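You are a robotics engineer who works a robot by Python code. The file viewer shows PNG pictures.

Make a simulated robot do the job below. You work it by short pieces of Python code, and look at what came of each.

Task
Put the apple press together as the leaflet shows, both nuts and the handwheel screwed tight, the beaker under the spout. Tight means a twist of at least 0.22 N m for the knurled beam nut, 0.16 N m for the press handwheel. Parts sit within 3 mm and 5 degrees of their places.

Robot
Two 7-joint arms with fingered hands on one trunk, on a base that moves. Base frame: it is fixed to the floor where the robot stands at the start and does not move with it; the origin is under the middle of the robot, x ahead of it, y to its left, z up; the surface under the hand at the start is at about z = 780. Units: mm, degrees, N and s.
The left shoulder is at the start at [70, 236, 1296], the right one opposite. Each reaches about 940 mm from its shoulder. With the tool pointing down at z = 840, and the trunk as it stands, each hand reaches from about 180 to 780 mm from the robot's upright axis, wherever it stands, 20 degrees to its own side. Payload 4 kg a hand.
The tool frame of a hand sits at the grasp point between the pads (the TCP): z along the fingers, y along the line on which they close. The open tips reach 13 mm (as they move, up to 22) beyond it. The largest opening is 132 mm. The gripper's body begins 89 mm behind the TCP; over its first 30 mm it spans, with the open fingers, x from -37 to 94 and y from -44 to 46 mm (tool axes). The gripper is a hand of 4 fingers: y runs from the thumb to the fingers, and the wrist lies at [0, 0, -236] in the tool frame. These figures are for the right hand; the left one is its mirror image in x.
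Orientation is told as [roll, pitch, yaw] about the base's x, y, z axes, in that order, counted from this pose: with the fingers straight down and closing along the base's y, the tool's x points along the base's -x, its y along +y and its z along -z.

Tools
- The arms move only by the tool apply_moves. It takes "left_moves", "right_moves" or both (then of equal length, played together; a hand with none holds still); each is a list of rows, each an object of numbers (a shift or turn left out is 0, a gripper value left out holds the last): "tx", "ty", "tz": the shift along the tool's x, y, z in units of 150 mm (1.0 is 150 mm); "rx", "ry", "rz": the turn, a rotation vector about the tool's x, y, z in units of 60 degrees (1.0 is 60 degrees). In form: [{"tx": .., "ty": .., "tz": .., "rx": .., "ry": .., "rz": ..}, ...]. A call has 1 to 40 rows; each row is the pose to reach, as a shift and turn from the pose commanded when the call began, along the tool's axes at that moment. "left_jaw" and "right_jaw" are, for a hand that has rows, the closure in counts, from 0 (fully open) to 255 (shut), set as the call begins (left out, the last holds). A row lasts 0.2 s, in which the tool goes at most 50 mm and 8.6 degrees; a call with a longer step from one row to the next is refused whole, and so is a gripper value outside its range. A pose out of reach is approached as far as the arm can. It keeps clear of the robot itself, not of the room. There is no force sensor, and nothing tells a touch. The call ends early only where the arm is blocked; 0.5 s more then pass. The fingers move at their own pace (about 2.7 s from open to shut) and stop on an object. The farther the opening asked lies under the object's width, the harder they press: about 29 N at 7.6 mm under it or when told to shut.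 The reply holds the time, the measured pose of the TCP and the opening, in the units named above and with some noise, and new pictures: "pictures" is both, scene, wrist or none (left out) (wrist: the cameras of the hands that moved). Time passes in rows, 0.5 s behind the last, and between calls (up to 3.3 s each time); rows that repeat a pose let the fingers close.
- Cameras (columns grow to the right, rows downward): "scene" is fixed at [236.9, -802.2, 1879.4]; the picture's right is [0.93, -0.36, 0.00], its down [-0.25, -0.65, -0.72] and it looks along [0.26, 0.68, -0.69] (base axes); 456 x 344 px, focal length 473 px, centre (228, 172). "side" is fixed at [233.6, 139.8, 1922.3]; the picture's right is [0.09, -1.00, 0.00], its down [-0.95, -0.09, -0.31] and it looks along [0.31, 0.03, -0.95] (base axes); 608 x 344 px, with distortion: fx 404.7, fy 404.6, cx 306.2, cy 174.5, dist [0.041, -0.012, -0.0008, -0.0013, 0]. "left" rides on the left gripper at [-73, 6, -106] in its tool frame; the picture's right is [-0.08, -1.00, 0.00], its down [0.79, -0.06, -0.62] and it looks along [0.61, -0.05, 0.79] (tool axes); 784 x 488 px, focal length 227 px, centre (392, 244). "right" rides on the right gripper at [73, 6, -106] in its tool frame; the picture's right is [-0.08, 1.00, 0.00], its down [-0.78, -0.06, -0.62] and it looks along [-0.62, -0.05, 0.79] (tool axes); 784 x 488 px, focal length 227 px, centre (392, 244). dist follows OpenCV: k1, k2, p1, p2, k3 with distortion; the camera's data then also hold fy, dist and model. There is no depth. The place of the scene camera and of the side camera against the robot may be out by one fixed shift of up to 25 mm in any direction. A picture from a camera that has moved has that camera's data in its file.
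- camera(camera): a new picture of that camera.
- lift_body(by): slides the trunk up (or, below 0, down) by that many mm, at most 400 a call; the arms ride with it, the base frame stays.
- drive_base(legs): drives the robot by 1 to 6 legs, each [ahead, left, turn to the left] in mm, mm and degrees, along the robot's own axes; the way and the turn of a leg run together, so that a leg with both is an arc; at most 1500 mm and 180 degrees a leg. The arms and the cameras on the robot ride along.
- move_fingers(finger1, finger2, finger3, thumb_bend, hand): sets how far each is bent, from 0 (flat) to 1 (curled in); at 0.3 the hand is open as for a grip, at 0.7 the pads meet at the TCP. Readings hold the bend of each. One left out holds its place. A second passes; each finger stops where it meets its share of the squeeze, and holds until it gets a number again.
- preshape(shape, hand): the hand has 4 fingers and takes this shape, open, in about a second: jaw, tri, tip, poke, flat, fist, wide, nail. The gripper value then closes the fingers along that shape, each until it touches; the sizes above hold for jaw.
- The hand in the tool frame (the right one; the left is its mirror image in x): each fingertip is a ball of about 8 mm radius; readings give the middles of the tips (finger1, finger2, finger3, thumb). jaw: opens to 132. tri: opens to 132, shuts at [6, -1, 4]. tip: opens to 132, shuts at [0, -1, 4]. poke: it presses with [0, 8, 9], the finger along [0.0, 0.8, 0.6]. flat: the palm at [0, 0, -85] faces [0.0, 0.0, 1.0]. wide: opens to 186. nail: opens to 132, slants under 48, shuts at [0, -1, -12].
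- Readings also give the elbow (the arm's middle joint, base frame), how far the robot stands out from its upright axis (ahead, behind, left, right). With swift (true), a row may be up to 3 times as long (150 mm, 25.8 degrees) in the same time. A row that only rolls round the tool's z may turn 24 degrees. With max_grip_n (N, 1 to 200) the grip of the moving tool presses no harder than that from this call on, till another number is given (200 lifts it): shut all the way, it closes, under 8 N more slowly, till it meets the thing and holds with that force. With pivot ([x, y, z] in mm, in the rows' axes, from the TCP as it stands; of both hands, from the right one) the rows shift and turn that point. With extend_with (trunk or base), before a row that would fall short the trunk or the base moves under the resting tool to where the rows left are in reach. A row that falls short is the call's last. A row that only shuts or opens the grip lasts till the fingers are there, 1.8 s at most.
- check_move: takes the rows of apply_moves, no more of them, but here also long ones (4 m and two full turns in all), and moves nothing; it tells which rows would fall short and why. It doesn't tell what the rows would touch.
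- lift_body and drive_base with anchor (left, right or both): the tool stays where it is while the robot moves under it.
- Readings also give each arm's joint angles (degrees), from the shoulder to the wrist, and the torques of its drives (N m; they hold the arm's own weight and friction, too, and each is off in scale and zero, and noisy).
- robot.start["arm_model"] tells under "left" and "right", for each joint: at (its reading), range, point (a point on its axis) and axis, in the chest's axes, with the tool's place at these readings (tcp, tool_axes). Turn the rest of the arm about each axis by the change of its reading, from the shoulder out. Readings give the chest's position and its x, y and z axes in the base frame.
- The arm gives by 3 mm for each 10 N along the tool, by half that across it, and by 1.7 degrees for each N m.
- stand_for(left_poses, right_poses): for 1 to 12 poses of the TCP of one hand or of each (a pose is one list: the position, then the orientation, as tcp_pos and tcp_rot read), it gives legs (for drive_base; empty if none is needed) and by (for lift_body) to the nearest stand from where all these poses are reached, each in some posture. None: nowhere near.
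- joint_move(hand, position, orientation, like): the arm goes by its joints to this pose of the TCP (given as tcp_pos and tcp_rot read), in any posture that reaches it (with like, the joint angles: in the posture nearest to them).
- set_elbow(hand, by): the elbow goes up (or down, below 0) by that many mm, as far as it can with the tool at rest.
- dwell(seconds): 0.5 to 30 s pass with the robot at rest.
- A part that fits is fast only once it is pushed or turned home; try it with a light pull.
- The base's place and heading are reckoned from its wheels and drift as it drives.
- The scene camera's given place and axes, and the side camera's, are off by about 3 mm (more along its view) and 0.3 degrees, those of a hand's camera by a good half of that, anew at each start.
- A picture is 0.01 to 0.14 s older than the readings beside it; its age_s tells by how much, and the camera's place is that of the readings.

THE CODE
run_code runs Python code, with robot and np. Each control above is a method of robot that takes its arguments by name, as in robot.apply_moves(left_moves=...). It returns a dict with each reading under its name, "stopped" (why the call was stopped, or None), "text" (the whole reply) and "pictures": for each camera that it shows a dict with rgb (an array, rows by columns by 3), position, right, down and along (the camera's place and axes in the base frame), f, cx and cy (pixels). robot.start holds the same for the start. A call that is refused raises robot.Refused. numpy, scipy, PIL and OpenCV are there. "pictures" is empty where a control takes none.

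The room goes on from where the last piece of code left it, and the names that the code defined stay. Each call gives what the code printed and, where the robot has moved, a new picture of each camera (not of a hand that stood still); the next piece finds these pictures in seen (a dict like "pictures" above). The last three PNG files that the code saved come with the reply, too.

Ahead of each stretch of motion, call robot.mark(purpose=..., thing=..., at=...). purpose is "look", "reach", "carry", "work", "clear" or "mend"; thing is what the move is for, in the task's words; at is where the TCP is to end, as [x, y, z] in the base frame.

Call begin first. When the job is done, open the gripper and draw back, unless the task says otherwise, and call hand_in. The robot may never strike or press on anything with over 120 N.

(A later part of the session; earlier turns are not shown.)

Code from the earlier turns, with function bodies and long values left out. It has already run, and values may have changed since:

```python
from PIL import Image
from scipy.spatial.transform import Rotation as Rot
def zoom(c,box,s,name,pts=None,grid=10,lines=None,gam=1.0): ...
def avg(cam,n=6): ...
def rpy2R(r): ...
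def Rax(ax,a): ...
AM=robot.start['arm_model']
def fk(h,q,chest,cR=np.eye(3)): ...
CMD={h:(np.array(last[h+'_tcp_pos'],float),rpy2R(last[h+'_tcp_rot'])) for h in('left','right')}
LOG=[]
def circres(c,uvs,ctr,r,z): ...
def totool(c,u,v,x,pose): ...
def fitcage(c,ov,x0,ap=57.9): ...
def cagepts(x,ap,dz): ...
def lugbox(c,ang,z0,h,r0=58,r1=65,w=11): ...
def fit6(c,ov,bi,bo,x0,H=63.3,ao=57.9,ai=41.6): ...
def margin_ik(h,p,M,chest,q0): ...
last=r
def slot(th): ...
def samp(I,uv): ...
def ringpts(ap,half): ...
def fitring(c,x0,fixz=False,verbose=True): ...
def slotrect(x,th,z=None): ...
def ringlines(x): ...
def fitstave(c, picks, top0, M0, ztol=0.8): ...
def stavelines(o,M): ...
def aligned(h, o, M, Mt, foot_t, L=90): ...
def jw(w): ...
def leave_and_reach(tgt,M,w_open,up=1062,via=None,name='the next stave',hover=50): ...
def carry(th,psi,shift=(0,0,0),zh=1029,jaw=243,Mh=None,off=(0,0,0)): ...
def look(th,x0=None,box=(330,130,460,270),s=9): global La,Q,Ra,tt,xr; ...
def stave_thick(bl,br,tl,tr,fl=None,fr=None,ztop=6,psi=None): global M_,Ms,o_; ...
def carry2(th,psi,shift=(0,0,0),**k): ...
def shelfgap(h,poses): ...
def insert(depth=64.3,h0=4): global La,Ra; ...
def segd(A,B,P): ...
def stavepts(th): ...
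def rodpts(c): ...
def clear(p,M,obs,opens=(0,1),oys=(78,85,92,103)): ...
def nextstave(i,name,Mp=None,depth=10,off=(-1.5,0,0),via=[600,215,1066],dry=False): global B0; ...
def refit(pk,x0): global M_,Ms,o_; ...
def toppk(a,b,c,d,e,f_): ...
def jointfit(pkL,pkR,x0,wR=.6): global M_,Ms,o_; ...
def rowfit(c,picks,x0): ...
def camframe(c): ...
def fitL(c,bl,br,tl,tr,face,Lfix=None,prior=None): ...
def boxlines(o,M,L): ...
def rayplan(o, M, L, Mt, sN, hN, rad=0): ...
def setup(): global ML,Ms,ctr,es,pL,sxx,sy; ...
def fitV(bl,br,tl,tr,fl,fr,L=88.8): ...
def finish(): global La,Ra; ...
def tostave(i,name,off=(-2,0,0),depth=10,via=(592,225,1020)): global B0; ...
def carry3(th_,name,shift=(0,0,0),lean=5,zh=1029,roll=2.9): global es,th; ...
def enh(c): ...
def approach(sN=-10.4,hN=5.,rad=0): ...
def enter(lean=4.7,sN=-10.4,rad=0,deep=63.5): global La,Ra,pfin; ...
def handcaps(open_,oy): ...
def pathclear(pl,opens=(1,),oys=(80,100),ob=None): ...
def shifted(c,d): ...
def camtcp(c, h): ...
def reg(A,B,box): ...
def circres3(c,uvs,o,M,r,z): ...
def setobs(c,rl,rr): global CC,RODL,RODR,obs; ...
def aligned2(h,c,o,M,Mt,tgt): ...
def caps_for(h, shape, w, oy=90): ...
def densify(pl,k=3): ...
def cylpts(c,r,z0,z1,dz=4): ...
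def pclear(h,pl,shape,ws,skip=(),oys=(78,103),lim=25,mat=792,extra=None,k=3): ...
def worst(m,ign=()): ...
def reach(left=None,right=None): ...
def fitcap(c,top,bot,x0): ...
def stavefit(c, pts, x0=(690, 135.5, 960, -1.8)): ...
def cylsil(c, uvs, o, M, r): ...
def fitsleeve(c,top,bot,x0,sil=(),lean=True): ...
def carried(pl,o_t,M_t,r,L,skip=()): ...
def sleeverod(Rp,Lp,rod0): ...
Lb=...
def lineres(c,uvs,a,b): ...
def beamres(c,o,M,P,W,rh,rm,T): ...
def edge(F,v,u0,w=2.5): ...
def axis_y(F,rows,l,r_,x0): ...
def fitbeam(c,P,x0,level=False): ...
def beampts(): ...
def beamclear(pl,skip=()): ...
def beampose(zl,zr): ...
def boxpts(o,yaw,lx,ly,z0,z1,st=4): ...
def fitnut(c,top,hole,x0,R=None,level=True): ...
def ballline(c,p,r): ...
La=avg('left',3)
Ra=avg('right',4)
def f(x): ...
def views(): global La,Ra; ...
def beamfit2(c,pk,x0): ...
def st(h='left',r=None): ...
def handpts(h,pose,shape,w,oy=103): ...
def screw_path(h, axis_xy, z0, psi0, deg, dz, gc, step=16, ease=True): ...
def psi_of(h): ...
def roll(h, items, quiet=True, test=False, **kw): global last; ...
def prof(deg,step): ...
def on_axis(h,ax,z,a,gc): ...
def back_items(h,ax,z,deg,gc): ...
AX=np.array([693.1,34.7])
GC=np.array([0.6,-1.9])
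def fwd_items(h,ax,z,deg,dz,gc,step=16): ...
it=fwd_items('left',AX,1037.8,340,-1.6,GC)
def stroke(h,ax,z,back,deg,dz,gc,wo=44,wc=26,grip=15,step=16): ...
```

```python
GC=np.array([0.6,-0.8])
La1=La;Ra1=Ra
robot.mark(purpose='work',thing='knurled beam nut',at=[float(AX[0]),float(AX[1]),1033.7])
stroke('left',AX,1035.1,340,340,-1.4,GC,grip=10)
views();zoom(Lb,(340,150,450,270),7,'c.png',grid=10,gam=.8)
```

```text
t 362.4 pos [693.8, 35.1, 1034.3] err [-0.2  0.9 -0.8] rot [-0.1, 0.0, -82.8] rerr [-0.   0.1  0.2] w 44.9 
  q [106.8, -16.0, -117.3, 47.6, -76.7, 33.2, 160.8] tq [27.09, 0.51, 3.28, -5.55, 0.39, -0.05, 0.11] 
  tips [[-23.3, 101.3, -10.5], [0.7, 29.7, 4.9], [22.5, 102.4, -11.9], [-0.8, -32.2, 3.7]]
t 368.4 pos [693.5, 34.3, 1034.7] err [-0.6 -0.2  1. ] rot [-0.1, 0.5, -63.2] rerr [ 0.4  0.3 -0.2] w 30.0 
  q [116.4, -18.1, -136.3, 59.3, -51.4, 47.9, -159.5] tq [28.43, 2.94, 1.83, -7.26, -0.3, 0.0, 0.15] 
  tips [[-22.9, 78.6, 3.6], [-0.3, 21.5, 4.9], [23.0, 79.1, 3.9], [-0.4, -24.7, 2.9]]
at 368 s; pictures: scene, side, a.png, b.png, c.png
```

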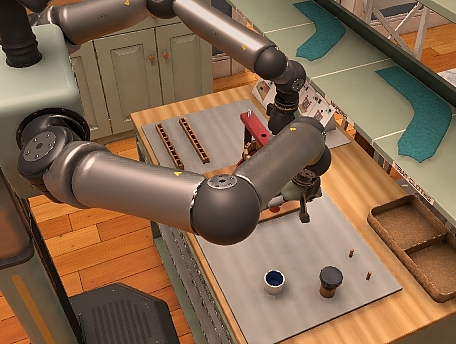

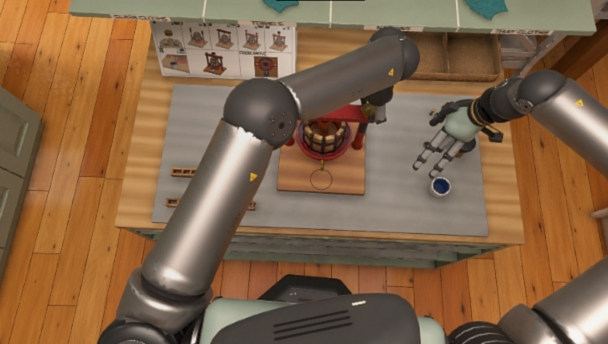

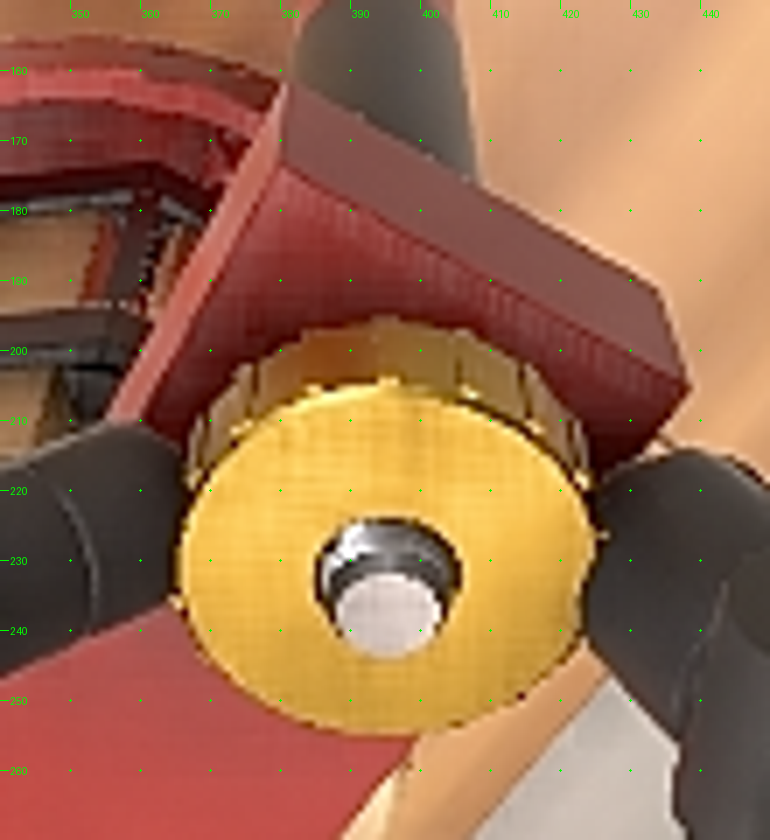

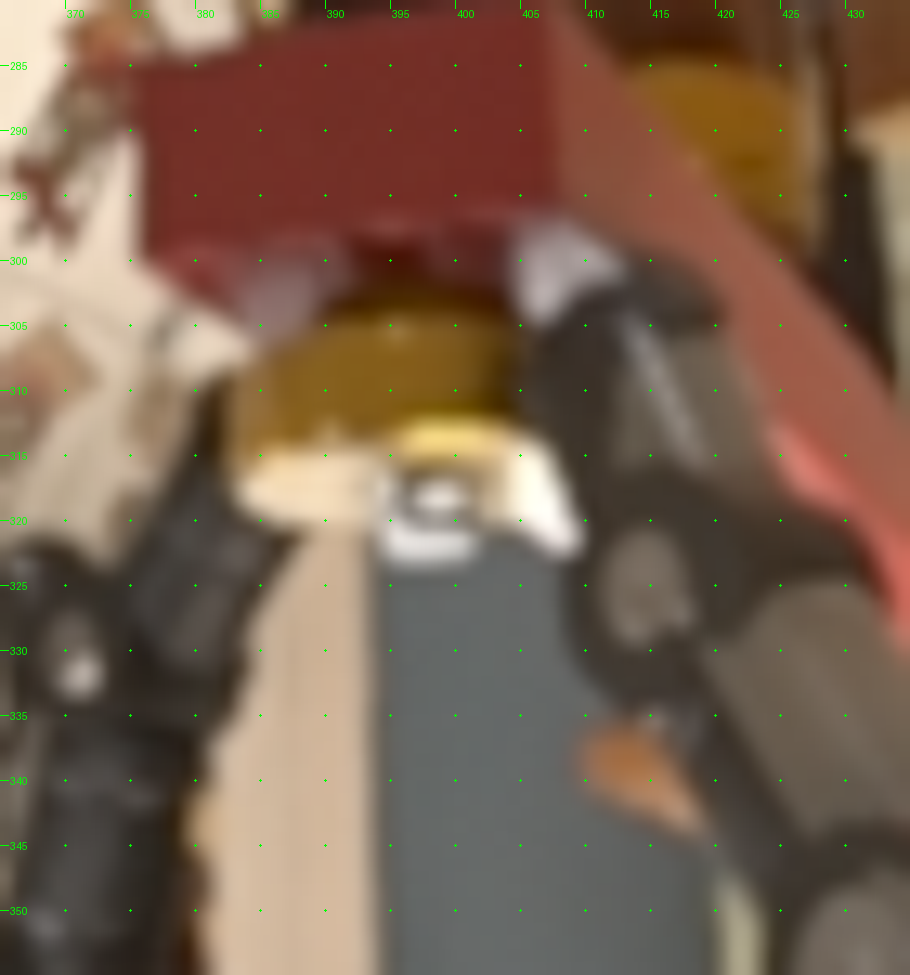

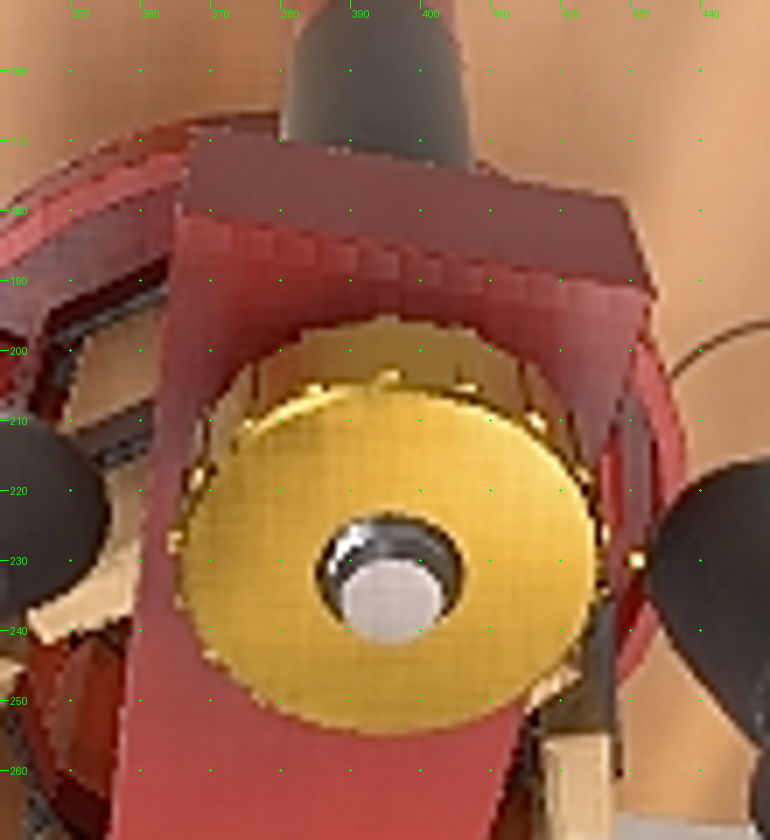

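```python
def feel(h,n=12):
    rs=[robot.camera(camera='scene') for i in range(n)]
    T=np.array([r[h+'_joint torques'] for r in rs]);P=np.array([r[h+'_tcp_pos'] for r in rs])
    E=np.array([np.degrees(Rot.from_matrix(rpy2R(r[h+'_tcp_rot'])@CMD[h][1].T).as_rotvec()) for r in rs])
    return T,P,E
T,P,E=feel('left',16)
np.set_printoptions(precision=3,suppress=True)
print(T.mean(0),T.std(0));print(P.mean(0)-CMD['left'][0],P.std(0));print(E.mean(0),E.std(0));print(T[:,6])
```

```text
Traceback (most recent call last):
  File "code199", line 7, in <module>
    T,P,E=feel('left',16)
          ~~~~^^^^^^^^^^^
  File "code199", line 4, in feel
    T=np.array([r[h+'_joint torques'] for r in rs]);P=np.array([r[h+'_tcp_pos'] for r in rs])
                ~^^^^^^^^^^^^^^^^^^^^
KeyError: 'left_joint torques'
at 368 s; pictures: none, as the robot has not moved
```

```python
np.set_printoptions(precision=2,suppress=True)
def more(h,ax,z,deg,gc,step=12,dz=None,**kw):
    dz=-1.5*deg/360 if dz is None else dz
    A=prof(deg,step) if deg>step/2 else [deg]
    r=roll(h,[(on_axis(h,ax,z+dz*a/deg,a,gc),a) for a in A],**kw)
    e=np.degrees(Rot.from_matrix(rpy2R(r[h+'_tcp_rot'])@CMD[h][1].T).as_rotvec())
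    print('psi %.0f j7 %.1f tq7 %.2f yawerr %.2f w %.1f'%(psi_of(h),r[h+'_joint angles'][6],r[h+'_joint torques'][6],e[2],r[h+'_width']),r[h+'_fingertips'][1],r[h+'_fingertips'][3])
    return r[h+'_joint torques'][6]
robot.mark(purpose='work',thing='knurled beam nut',at=[float(AX[0]),float(AX[1]),1032.6])
stroke('left',AX,1034.0,340,110,-0.45,GC,grip=12)
base7=0.12;tq=last['left_joint torques'][6];done=110
while abs(tq-base7)<0.13 and done<335:
    d=min(46,340-done);tq=more('left',AX,CMD['left'][0][2],d,GC,step=16);done+=d
print(done);st();views()
```

```text
t 373.3 pos [694.4, 34.4, 1033.7] err [ 0.4  0.2 -0.3] rot [0.1, 0.1, -83.0] rerr [ 0.1 -0.1 -0. ] w 43.9 
  q [106.0, -15.9, -115.8, 47.0, -77.9, 31.4, 159.8] tq [28.7, 1.39, 3.57, -4.92, 0.19, -0.09, -0.02] 
  tips [[-22.6, 102.7, -11.3], [0.3, 30.1, 4.7], [22.8, 100.5, -11.3], [0.3, -31.9, 4.1]]
t 376.4 pos [693.3, 34.4, 1032.0] err [ 1.   0.3 -1.5] rot [0.1, -0.3, 166.8] rerr [-0.   0.3 -0.2] w 29.1 
  q [112.7, -16.4, -128.7, 55.8, -62.3, 42.7, 62.2] tq [28.49, 2.56, 2.67, -7.33, -0.15, 0.08, 0.21] 
  tips [[-23.5, 83.0, 2.1], [-0.1, 21.2, 4.6], [22.8, 88.6, -1.7], [-0.2, -23.7, 2.7]]
psi 121 j7 16.0 tq7 0.06 yawerr 0.00 w 29.0 [-0.1, 21.2, 4.6] [-0.2, -23.7, 2.7]
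psi 75 j7 -29.3 tq7 0.04 yawerr -0.30 w 29.0 [-0.1, 21.2, 4.6] [-0.2, -23.7, 2.7]
psi 29 j7 -75.3 tq7 0.13 yawerr -0.20 w 28.9 [-0.1, 21.2, 4.6] [-0.2, -23.7, 2.7]
psi -17 j7 -119.0 tq7 0.17 yawerr -0.30 w 28.9 [-0.1, 21.2, 4.6] [-0.2, -23.7, 2.7]
psi -63 j7 -156.8 tq7 -0.01 yawerr -0.00 w 28.9 [-0.1, 21.2, 4.6] [-0.2, -23.7, 2.7]
340
t 382.4 pos [694.4, 33.7, 1033.4] err [ 0.3 -0.8  0.8] rot [0.0, 0.2, -63.0] rerr [ 0.2  0.1 -0. ] w 28.9 
  q [117.3, -18.1, -137.7, 60.7, -48.2, 48.2, -156.8] tq [26.66, 4.27, 0.82, -7.63, -0.25, -0.12, -0.01] 
  tips [[-23.6, 82.0, 2.2], [-0.1, 21.2, 4.6], [22.8, 88.6, -1.7], [-0.2, -23.7, 2.7]]
at 382 s; pictures: scene, side, a.png, b.png
```

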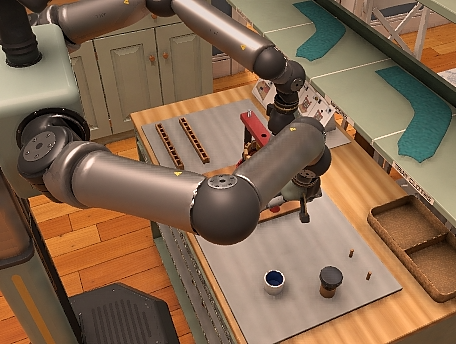

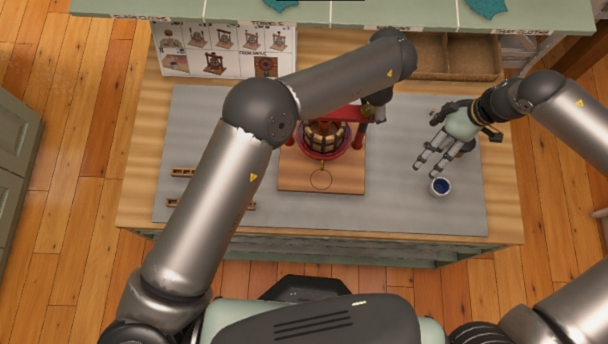

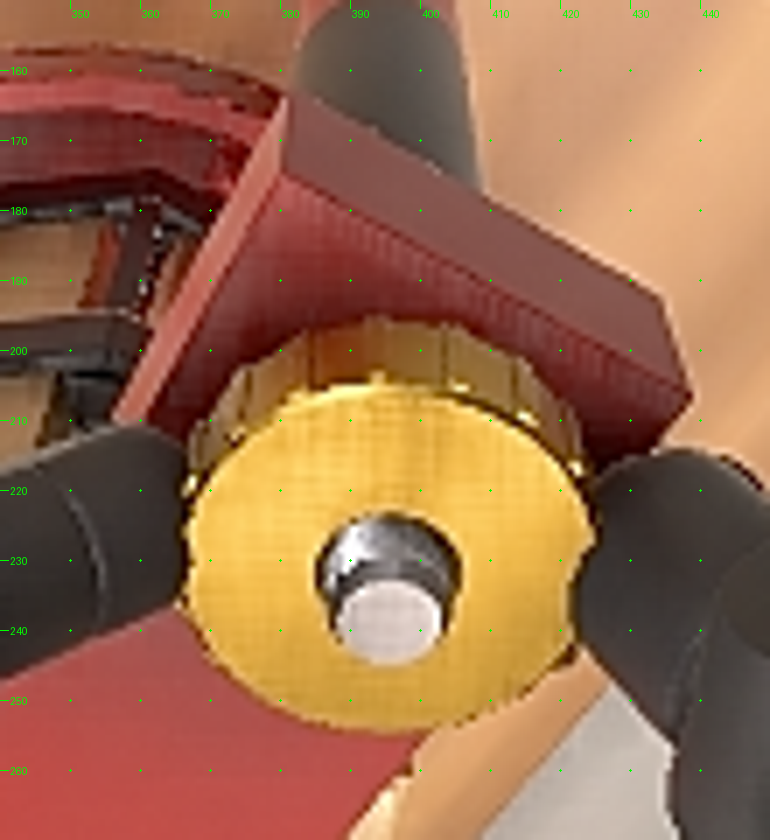

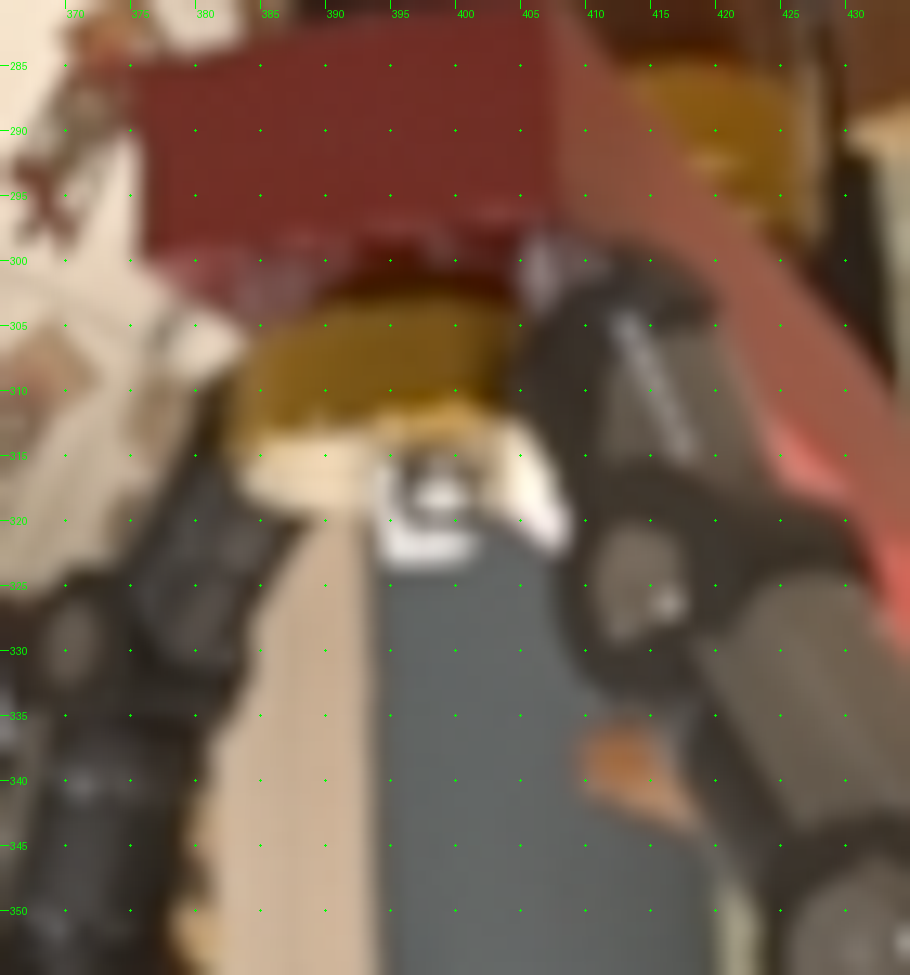

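```python
La=avg('left',6)
zoom(La,(300,140,460,380),4,'a.png',grid=10,gam=.8)
Ra=avg('right',16);zoom(Ra,(372,290,424,326),18,'b.png',grid=2,gam=.5)
```

```text
at 382 s; pictures: a.png, b.png
```

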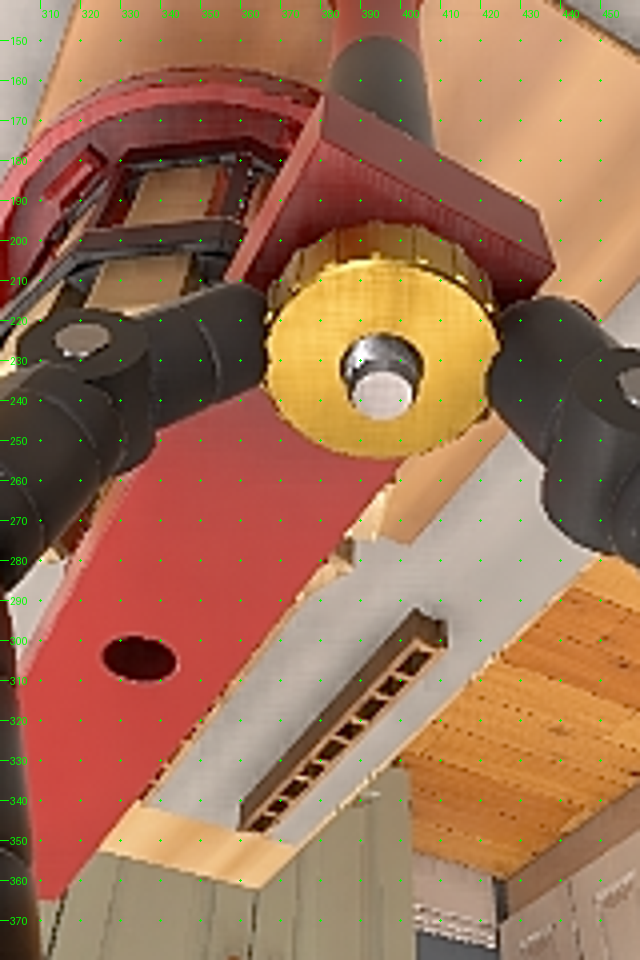

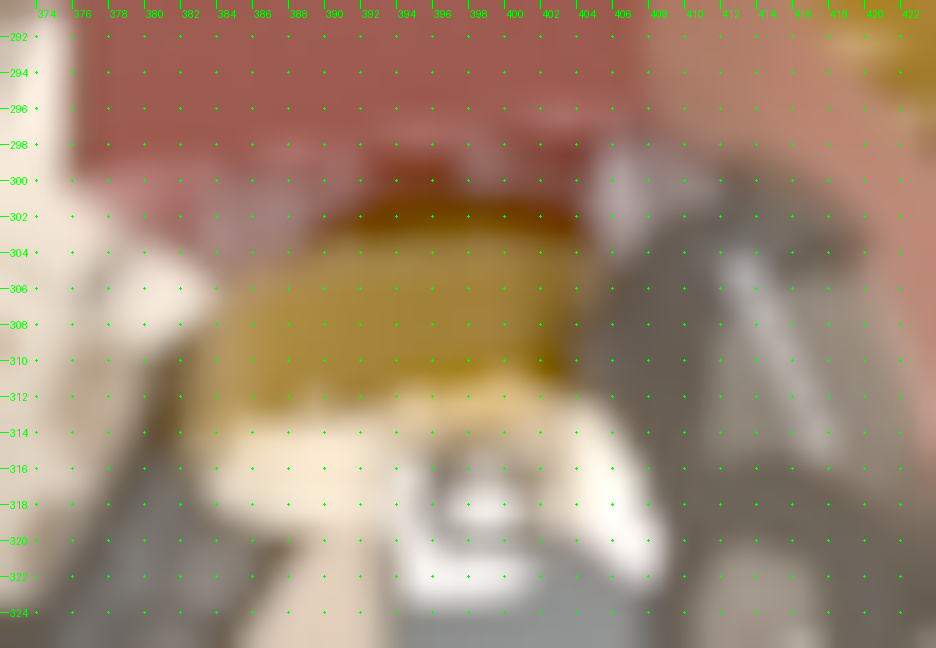

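```python
robot.mark(purpose='work',thing='knurled beam nut',at=[float(AX[0]),float(AX[1]),1033.0])
stroke('left',AX,1033.1,180,16,-0.05,GC,grip=15,step=6)
views();zoom(Lb,(340,150,450,270),7,'c.png',grid=10,gam=.8)
```

```text
t 385.9 pos [692.1, 35.9, 1033.6] err [-0.   1.   0.5] rot [0.2, 0.0, 117.1] rerr [-0.1  0.2  0.1] w 44.3 
  q [108.8, -15.7, -121.1, 51.3, -72.1, 36.5, 5.1] tq [27.54, 1.54, 3.37, -6.7, 0.29, -0.03, 0.08] 
  tips [[-23.3, 103.1, -12.1], [0.5, 30.4, 5.2], [22.9, 98.5, -7.6], [0.0, -32.5, 3.6]]
t 388.2 pos [692.5, 35.1, 1032.5] err [ 0.3 -0.  -0.5] rot [0.0, -0.1, 101.2] rerr [0.1 0.  0.2] w 29.7 
  q [110.4, -15.6, -123.9, 53.8, -68.3, 38.5, -7.7] tq [27.91, 2.53, 3.98, -4.79, -0.25, 0.08, -0.01] 
  tips [[-23.3, 79.6, 3.1], [0.0, 21.0, 3.9], [23.4, 87.1, -0.7], [-0.6, -24.4, 2.7]]
at 388 s; pictures: scene, left, side, a.png, b.png, c.png
```

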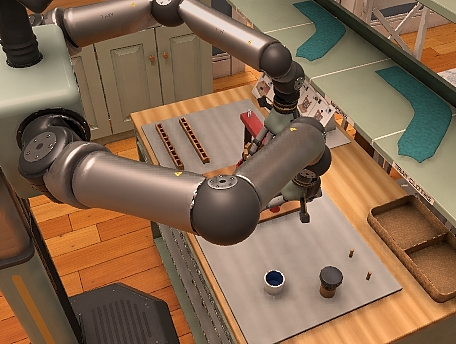

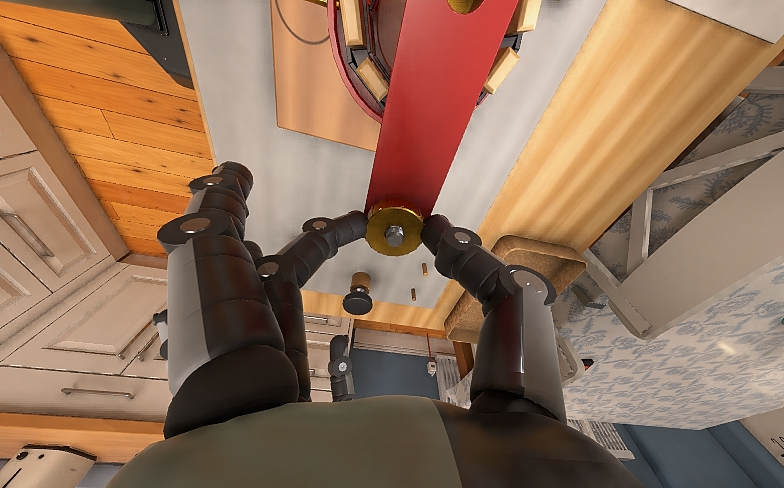

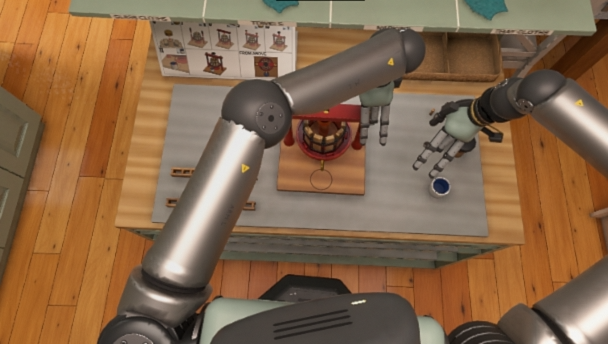

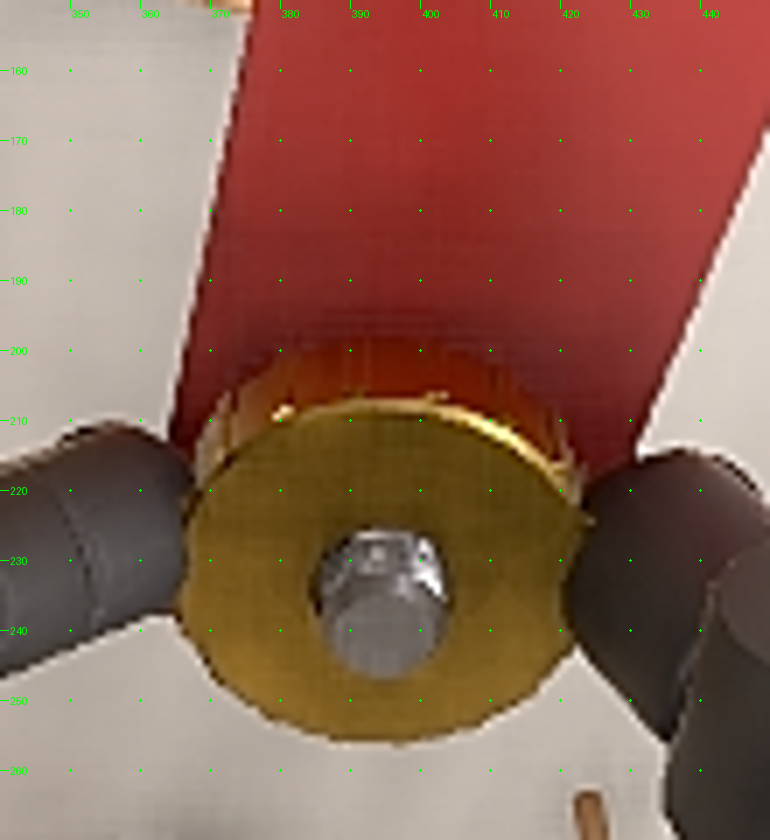

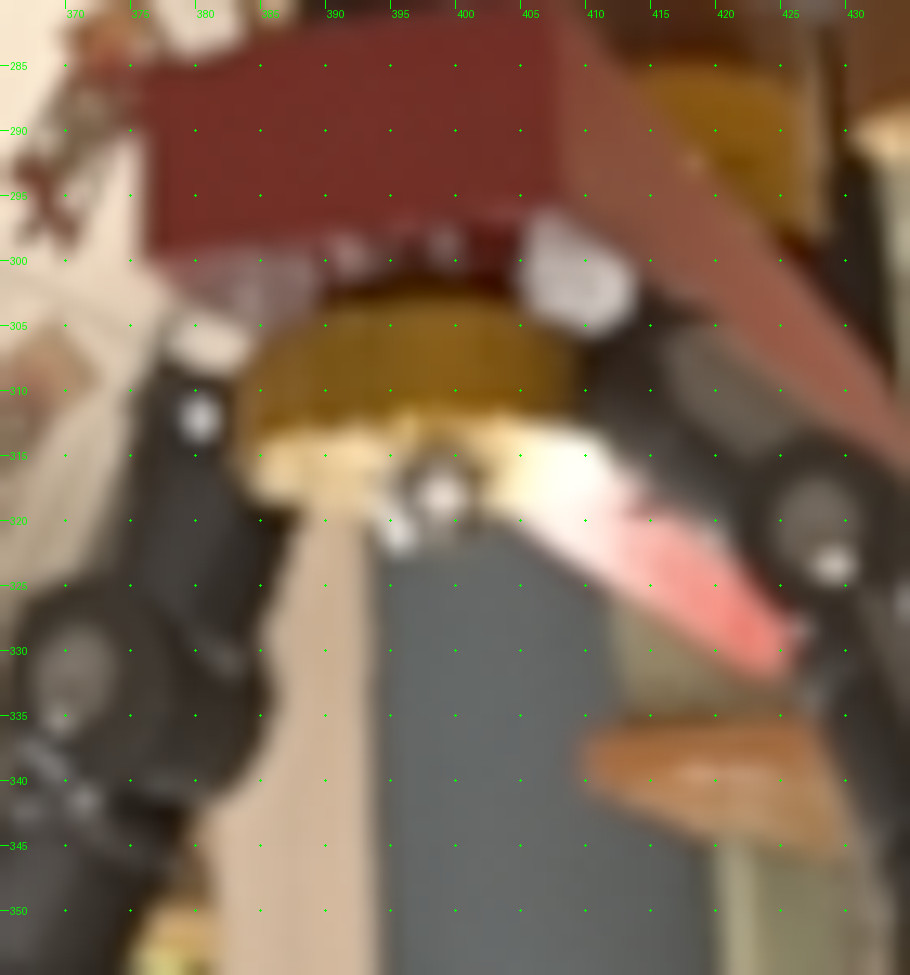

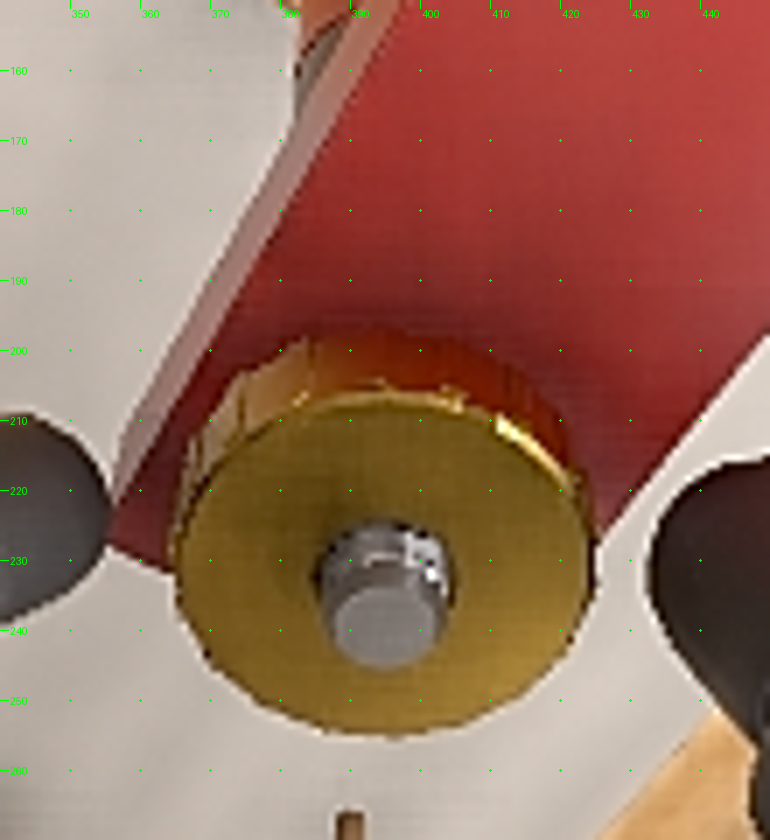

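```python
def ribview(cs,name='a.png',box=(358,190,432,232),s=12):
    ims=[]
    for c in cs:
        zoom(c,box,s,'tmp.png',grid=5,gam=.6);ims.append(np.array(Image.open('tmp.png')))
    import os;os.remove('tmp.png')
    Image.fromarray(np.vstack(ims)).save(name)
Lp=La
more('left',AX,CMD['left'][0][2],15,GC,step=6);La=avg('left',4);ribview([Lp,La]);st()
```

```text
psi 86 j7 -20.1 tq7 0.05 yawerr -0.00 w 29.4 [0.0, 21.0, 3.9] [-0.6, -24.4, 2.7]
t 389.5 pos [693.4, 37.9, 1033.0] err [1.1 2.5 0. ] rot [0.1, 0.1, 86.0] rerr [-0.1  0.1 -0. ] w 29.4 
  q [112.0, -15.8, -127.0, 55.7, -64.4, 41.0, -20.1] tq [27.15, 1.13, 4.59, -6.18, 1.15, 0.31, 0.05] 
  tips [[-22.6, 78.3, 3.8], [0.0, 21.0, 3.9], [23.4, 87.1, -0.7], [-0.6, -24.4, 2.7]]
at 389 s; pictures: scene, left, side, a.png
```

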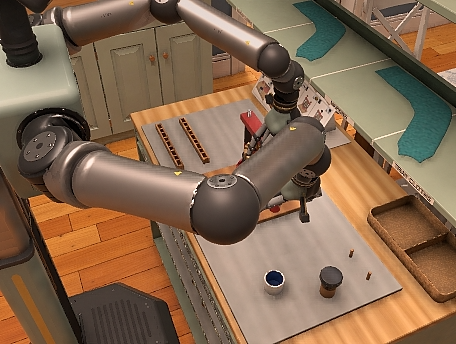

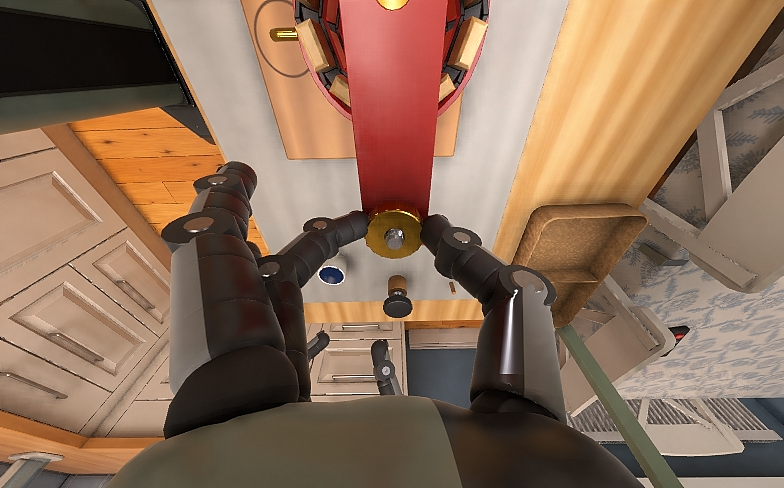

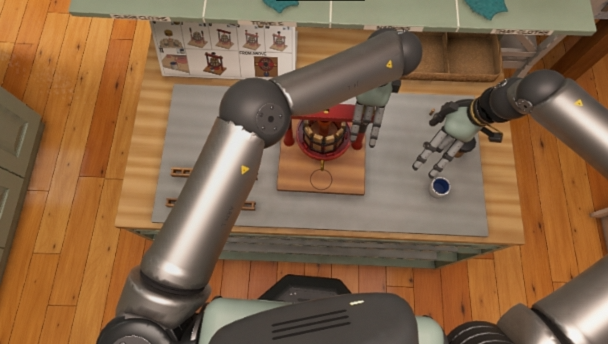

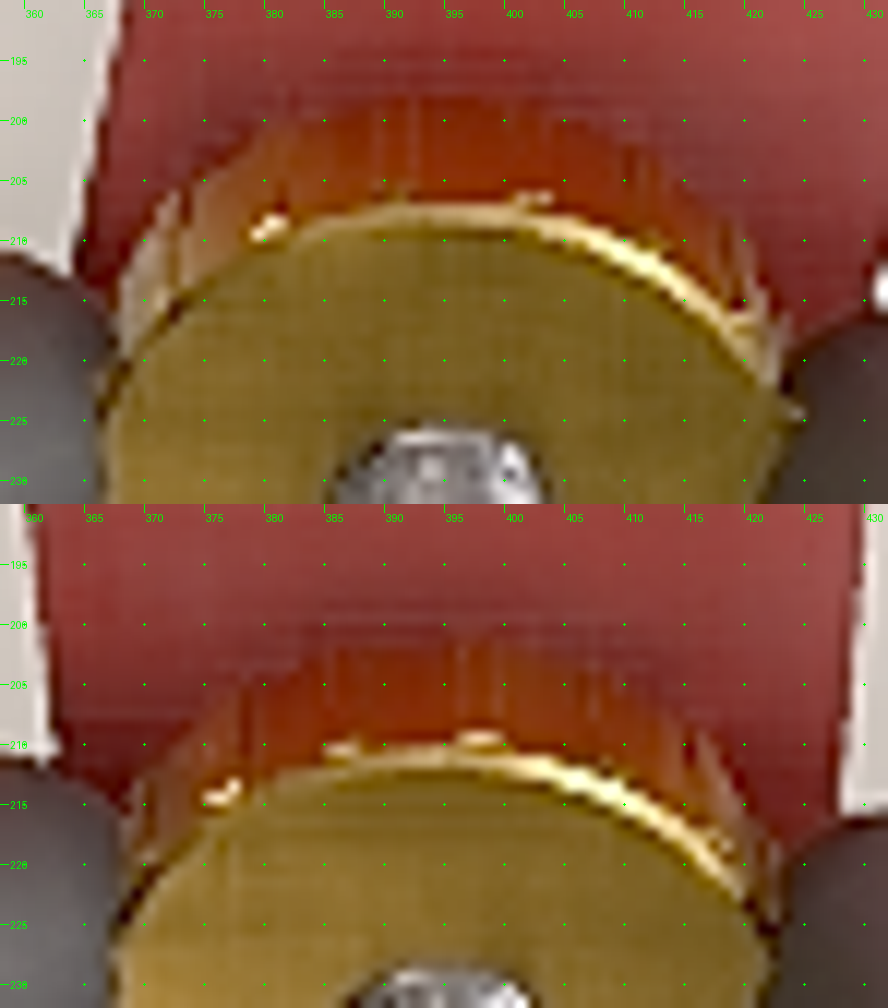

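```python
Rp=Ra;views();zoom(Rp,(365,280,435,355),13,'c.png',grid=5,gam=.8)
```

```text
at 389 s; pictures: a.png, b.png, c.png
```

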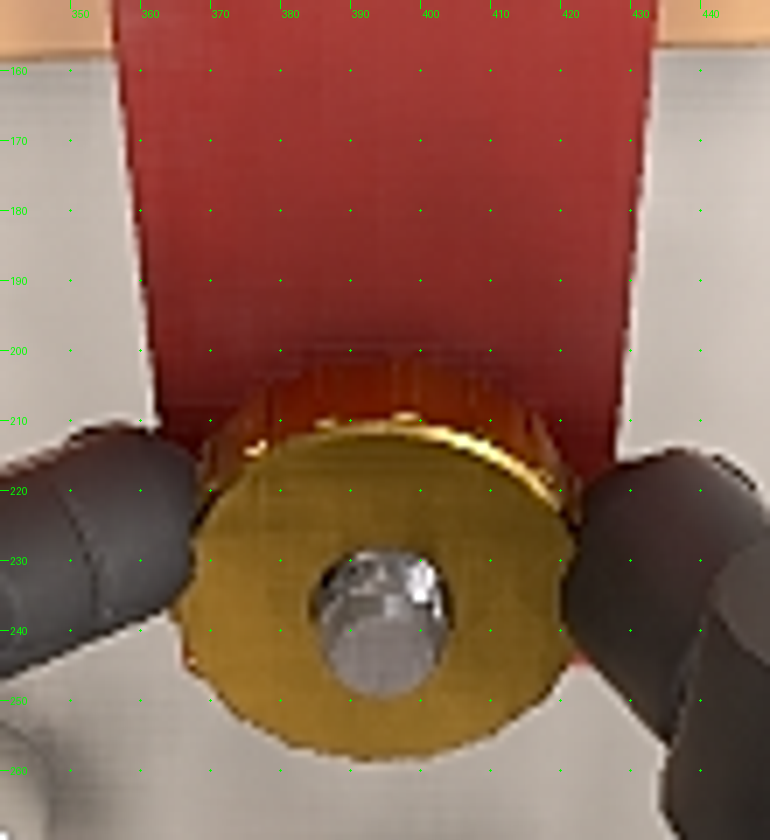

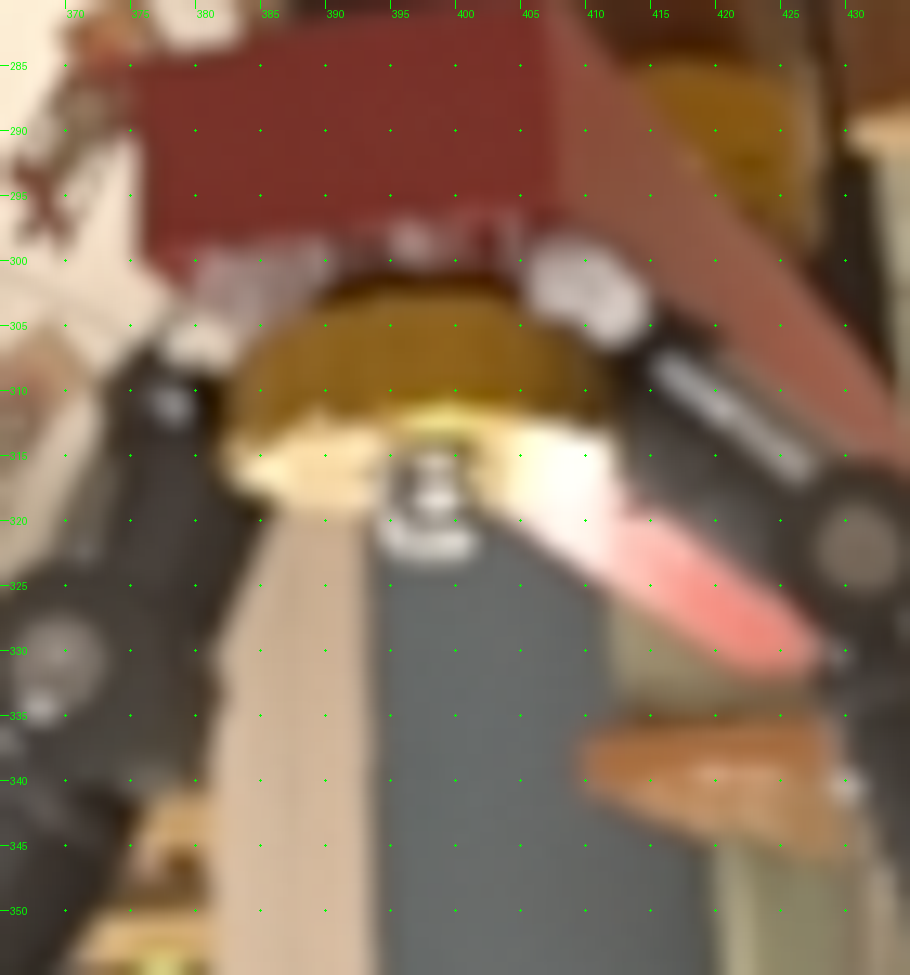

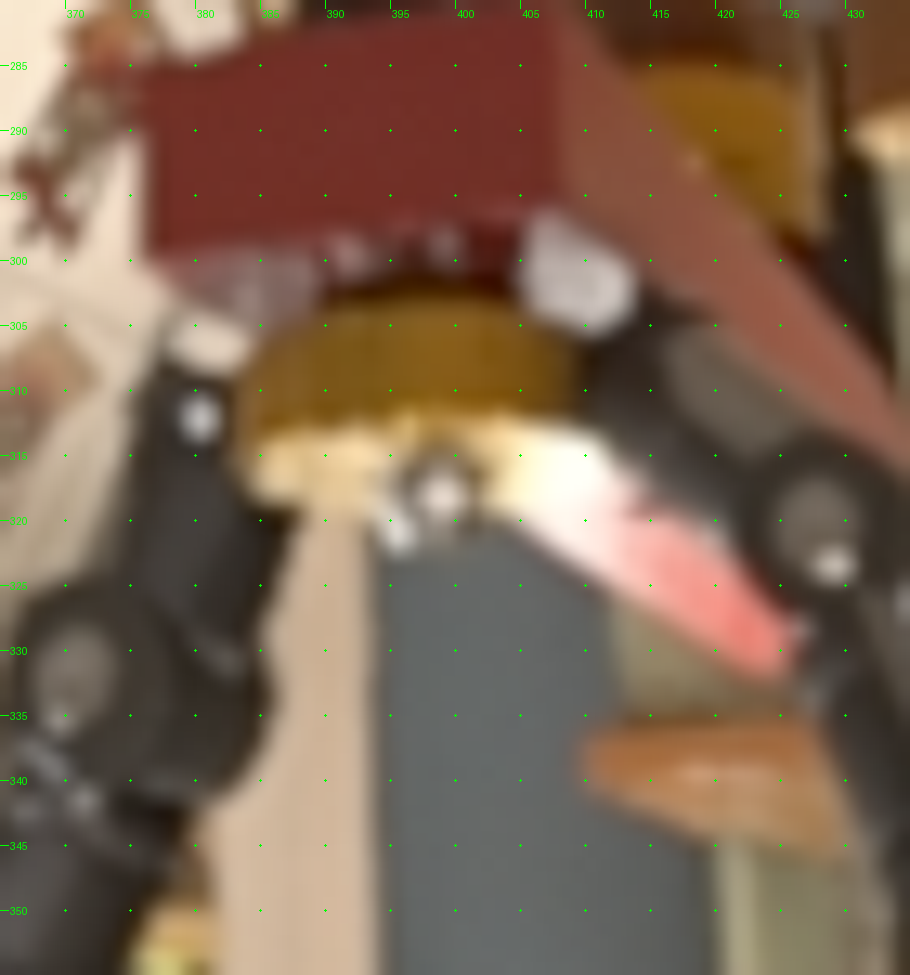

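```python
def feel(h,n=5):
    global last
    rs=[last]+[robot.dwell(seconds=.5) for i in range(n)];last=rs[-1];LOG.extend(rs[1:])
    T=np.array([r[h+'_joint torques'] for r in rs]);P=np.array([r[h+'_tcp_pos'] for r in rs])
    E=np.array([np.degrees(Rot.from_matrix(rpy2R(r[h+'_tcp_rot'])@CMD[h][1].T).as_rotvec()) for r in rs])
    print('tq',T.mean(0),'sd',T.std(0));print('tq7',T[:,6]);print('perr',P.mean(0)-CMD[h][0],P.std(0),'rerr',E.mean(0),E[:,2])
    return T,P,E
T,P,E=feel('left',5)
print([ (r['time_s'],r['left_joint torques'][6]) for r in LOG if 'left_joint torques' in r][-60:])
Lq=avg('left',4);ribview([La,Lq])
```

```text
tq [27.78  1.19  4.92 -6.67  1.03  0.24  0.04] sd [0.37 0.27 0.39 0.32 0.06 0.07 0.03]
tq7 [ 0.05  0.01  0.07 -0.01  0.05  0.06]
perr [1.14 2.55 0.01] [0.04 0.   0.  ] rerr [0.16 0.09 0.08] [-0.   0.1  0.1  0.1  0.1  0.1]
[(242.7, 0.14), (244.3, 0.1), (246.7, 0.15), (250.5, 0.08), (252.0, 0.09), (257.9, 0.08), (259.3, 0.25), (261.2, 0.16), (266.0, 0.03), (267.5, 0.14), (269.4, 0.11), (269.8, 0.19), (276.3, 0.13), (277.5, 0.17), (280.0, 0.16), (284.7, 0.1), (285.9, 0.08), (288.0, 0.0), (292.0, 0.13), (293.5, 0.13), (295.4, 0.01), (296.5, 0.08), (300.7, 0.1), (301.9, 0.18), (303.4, 0.21), (304.1, 0.02), (307.4, 0.16), (312.4, 0.11), (313.9, 0.13), (316.4, 0.17), (321.1, 0.1), (322.2, 0.1), (323.1, 0.09), (326.7, 0.12), (329.5, 0.17), (330.4, 0.08), (331.7, 0.13), (335.1, 0.08), (340.1, 0.1), (340.6, 0.2), (346.7, 0.12), (351.4, 0.1), (357.5, 0.14), (362.4, 0.11), (368.4, 0.15), (373.3, -0.02), (376.4, 0.21), (377.6, 0.06), (378.8, 0.04), (380.0, 0.13), (381.1, 0.17), (382.4, -0.01), (385.9, 0.08), (388.2, -0.01), (389.5, 0.05), (390.0, 0.01), (390.5, 0.07), (391.0, -0.01), (391.5, 0.05), (392.0, 0.06)]
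at 392 s; pictures: scene, side, a.png
```

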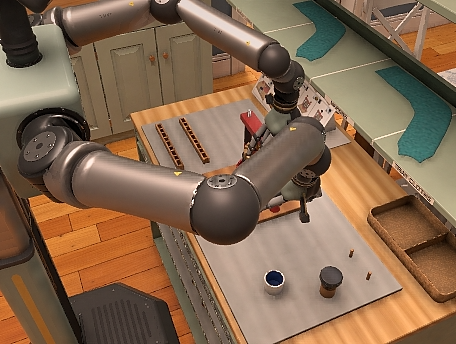

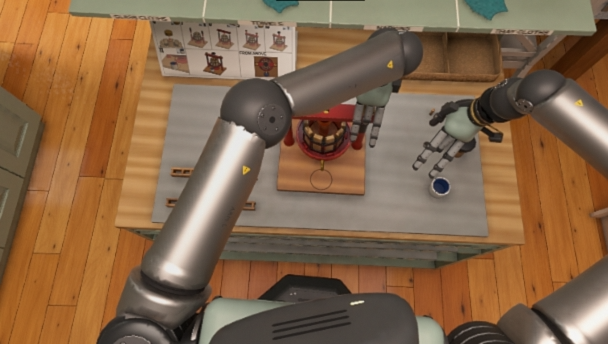

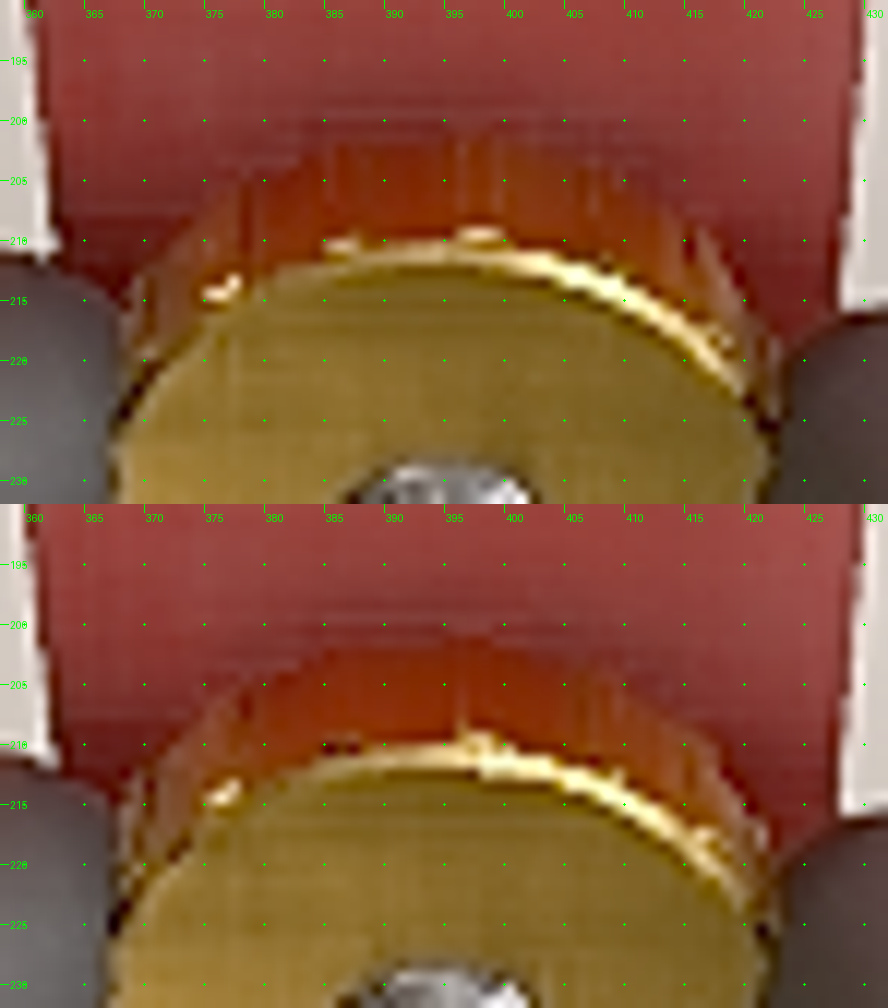

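```python
def jac(h,r=None):
    r=r or last;q=r[h+'_joint angles'];tcp,Tm,pts,axs=fk(h,q,np.array(r['chest position']))
    return np.array([np.r_[np.cross(a,tcp-p)/1000,a] for p,a in zip(pts,axs)])
J=jac('left');print(J)
# gravity model by regression over all logged readings
def regress(h,r):
    q=r[h+'_joint angles'];tcp,Tm,pts,axs=fk(h,q,np.zeros(3));m=AM[h];g=np.array([0,0,9.81])
    Ms=[];M=np.eye(3)
    for i in range(7):
        M=M@Rax(np.array(m['axis'][i]),q[i]-m['at'][i]);Ms.append(M)
    Y=np.zeros((7,28))
    for i in range(7):
        for k in range(i,7):
            Y[i,4*k]=axs[i]@np.cross((pts[k]-pts[i])/1000,g)
            for c in range(3): Y[i,4*k+1+c]=axs[i]@np.cross(Ms[k][:,c],g)
    return Y
rs=[r for r in LOG if 'left_joint torques' in r]
for j in range(7):
    A=np.array([np.r_[regress('left',r)[j],1] for r in rs]);b=np.array([r['left_joint torques'][j] for r in rs])
    use=np.array([r['time_s']<331 or r['left_width']>40 for r in rs])
    x=np.linalg.lstsq(np.r_[A[use],1e-2*np.eye(29)],np.r_[b[use],np.zeros(29)],rcond=None)[0];res=b-A@x
    print(j+1,'sd %.2f'%res[use].std(),res[-28:])
print([r['time_s'] for r in rs[-28:]])
print(last['left_bend'],last['left_width'])
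```

```text
[[ 0.26 -0.    0.53  0.   -1.   -0.  ]
 [ 0.29  0.39  0.12 -0.38 -0.    0.93]
 [-0.19 -0.42  0.14 -0.89  0.28 -0.36]
 [-0.35  0.02 -0.22  0.46  0.58 -0.67]
 [ 0.07 -0.25 -0.   -0.72 -0.21 -0.66]
 [-0.23 -0.07 -0.   -0.28  0.96  0.  ]
 [-0.   -0.   -0.   -0.01 -0.    1.  ]]
1 sd 1.00 [ 0.54  0.55  0.5  -0.62 -2.45  0.71  0.48 -0.99  1.01 -0.15  2.93 -1.77  2.86 -0.21  0.74 -0.7  -1.36  0.57  1.76  1.58 -1.46 -0.65 -0.92 -0.66 -0.04  0.01 -0.22 -0.  ]
2 sd 0.43 [-0.17 -0.73  0.05 -0.65 -1.54  1.83 -0.56  0.09  1.04 -0.16  2.14 -1.04  0.57 -0.04  0.09 -0.1   1.03  1.17  1.36  1.77 -0.41  0.46 -1.01 -1.48 -0.94 -0.93 -0.66 -0.68]
3 sd 0.52 [ 0.05  0.54  0.58  0.02 -0.68 -3.71 -0.3   0.25 -2.53  0.42 -3.54 -0.07 -1.39  0.13 -0.62 -0.09 -0.91 -2.35 -1.32 -2.51 -0.19  0.35  0.99  0.93  1.19  1.46  1.54  2.1 ]
4 sd 0.47 [-0.82 -0.05  0.43  0.53  1.79 -1.24  0.51  0.16 -0.15 -0.05 -1.8   0.06 -0.48  0.51 -0.73  0.71  1.14  0.73 -0.88 -0.9  -0.53  1.65  0.52 -0.24  0.11  0.15 -0.43  0.23]
5 sd 0.13 [-0.23  0.26  0.15  0.13  0.19 -0.57  0.1  -0.03 -1.06 -0.03 -0.63  0.19 -0.54 -0.   -0.54 -0.95 -0.91 -0.75 -0.26 -0.52 -0.01 -0.55  0.86  0.77  0.73  0.72  0.69  0.69]
6 sd 0.13 [ 0.07  0.26  0.5   0.26  0.33 -0.46 -0.04 -0.01 -0.18  0.01 -0.79  0.02  0.08 -0.01  0.14  0.44  0.24 -0.02 -0.04 -0.04  0.03  0.14  0.37  0.39  0.23  0.32  0.25  0.22]
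7 sd 0.05 [-0.03  0.    0.05 -0.04  0.01 -0.04 -0.02  0.08  0.   -0.02  0.02 -0.01  0.03 -0.14  0.09 -0.06 -0.08  0.01  0.05 -0.13 -0.04 -0.13 -0.07 -0.11 -0.05 -0.13 -0.07 -0.06]
[323.1, 326.7, 329.5, 330.4, 331.7, 335.1, 340.1, 340.6, 346.7, 351.4, 357.5, 362.4, 368.4, 373.3, 376.4, 377.6, 378.8, 380.0, 381.1, 382.4, 385.9, 388.2, 389.5, 390.0, 390.5, 391.0, 391.5, 392.0]
[0.26, 0.62, 0.16, 0.61] 29.4
at 392 s; pictures: none, as the robot has not moved
```

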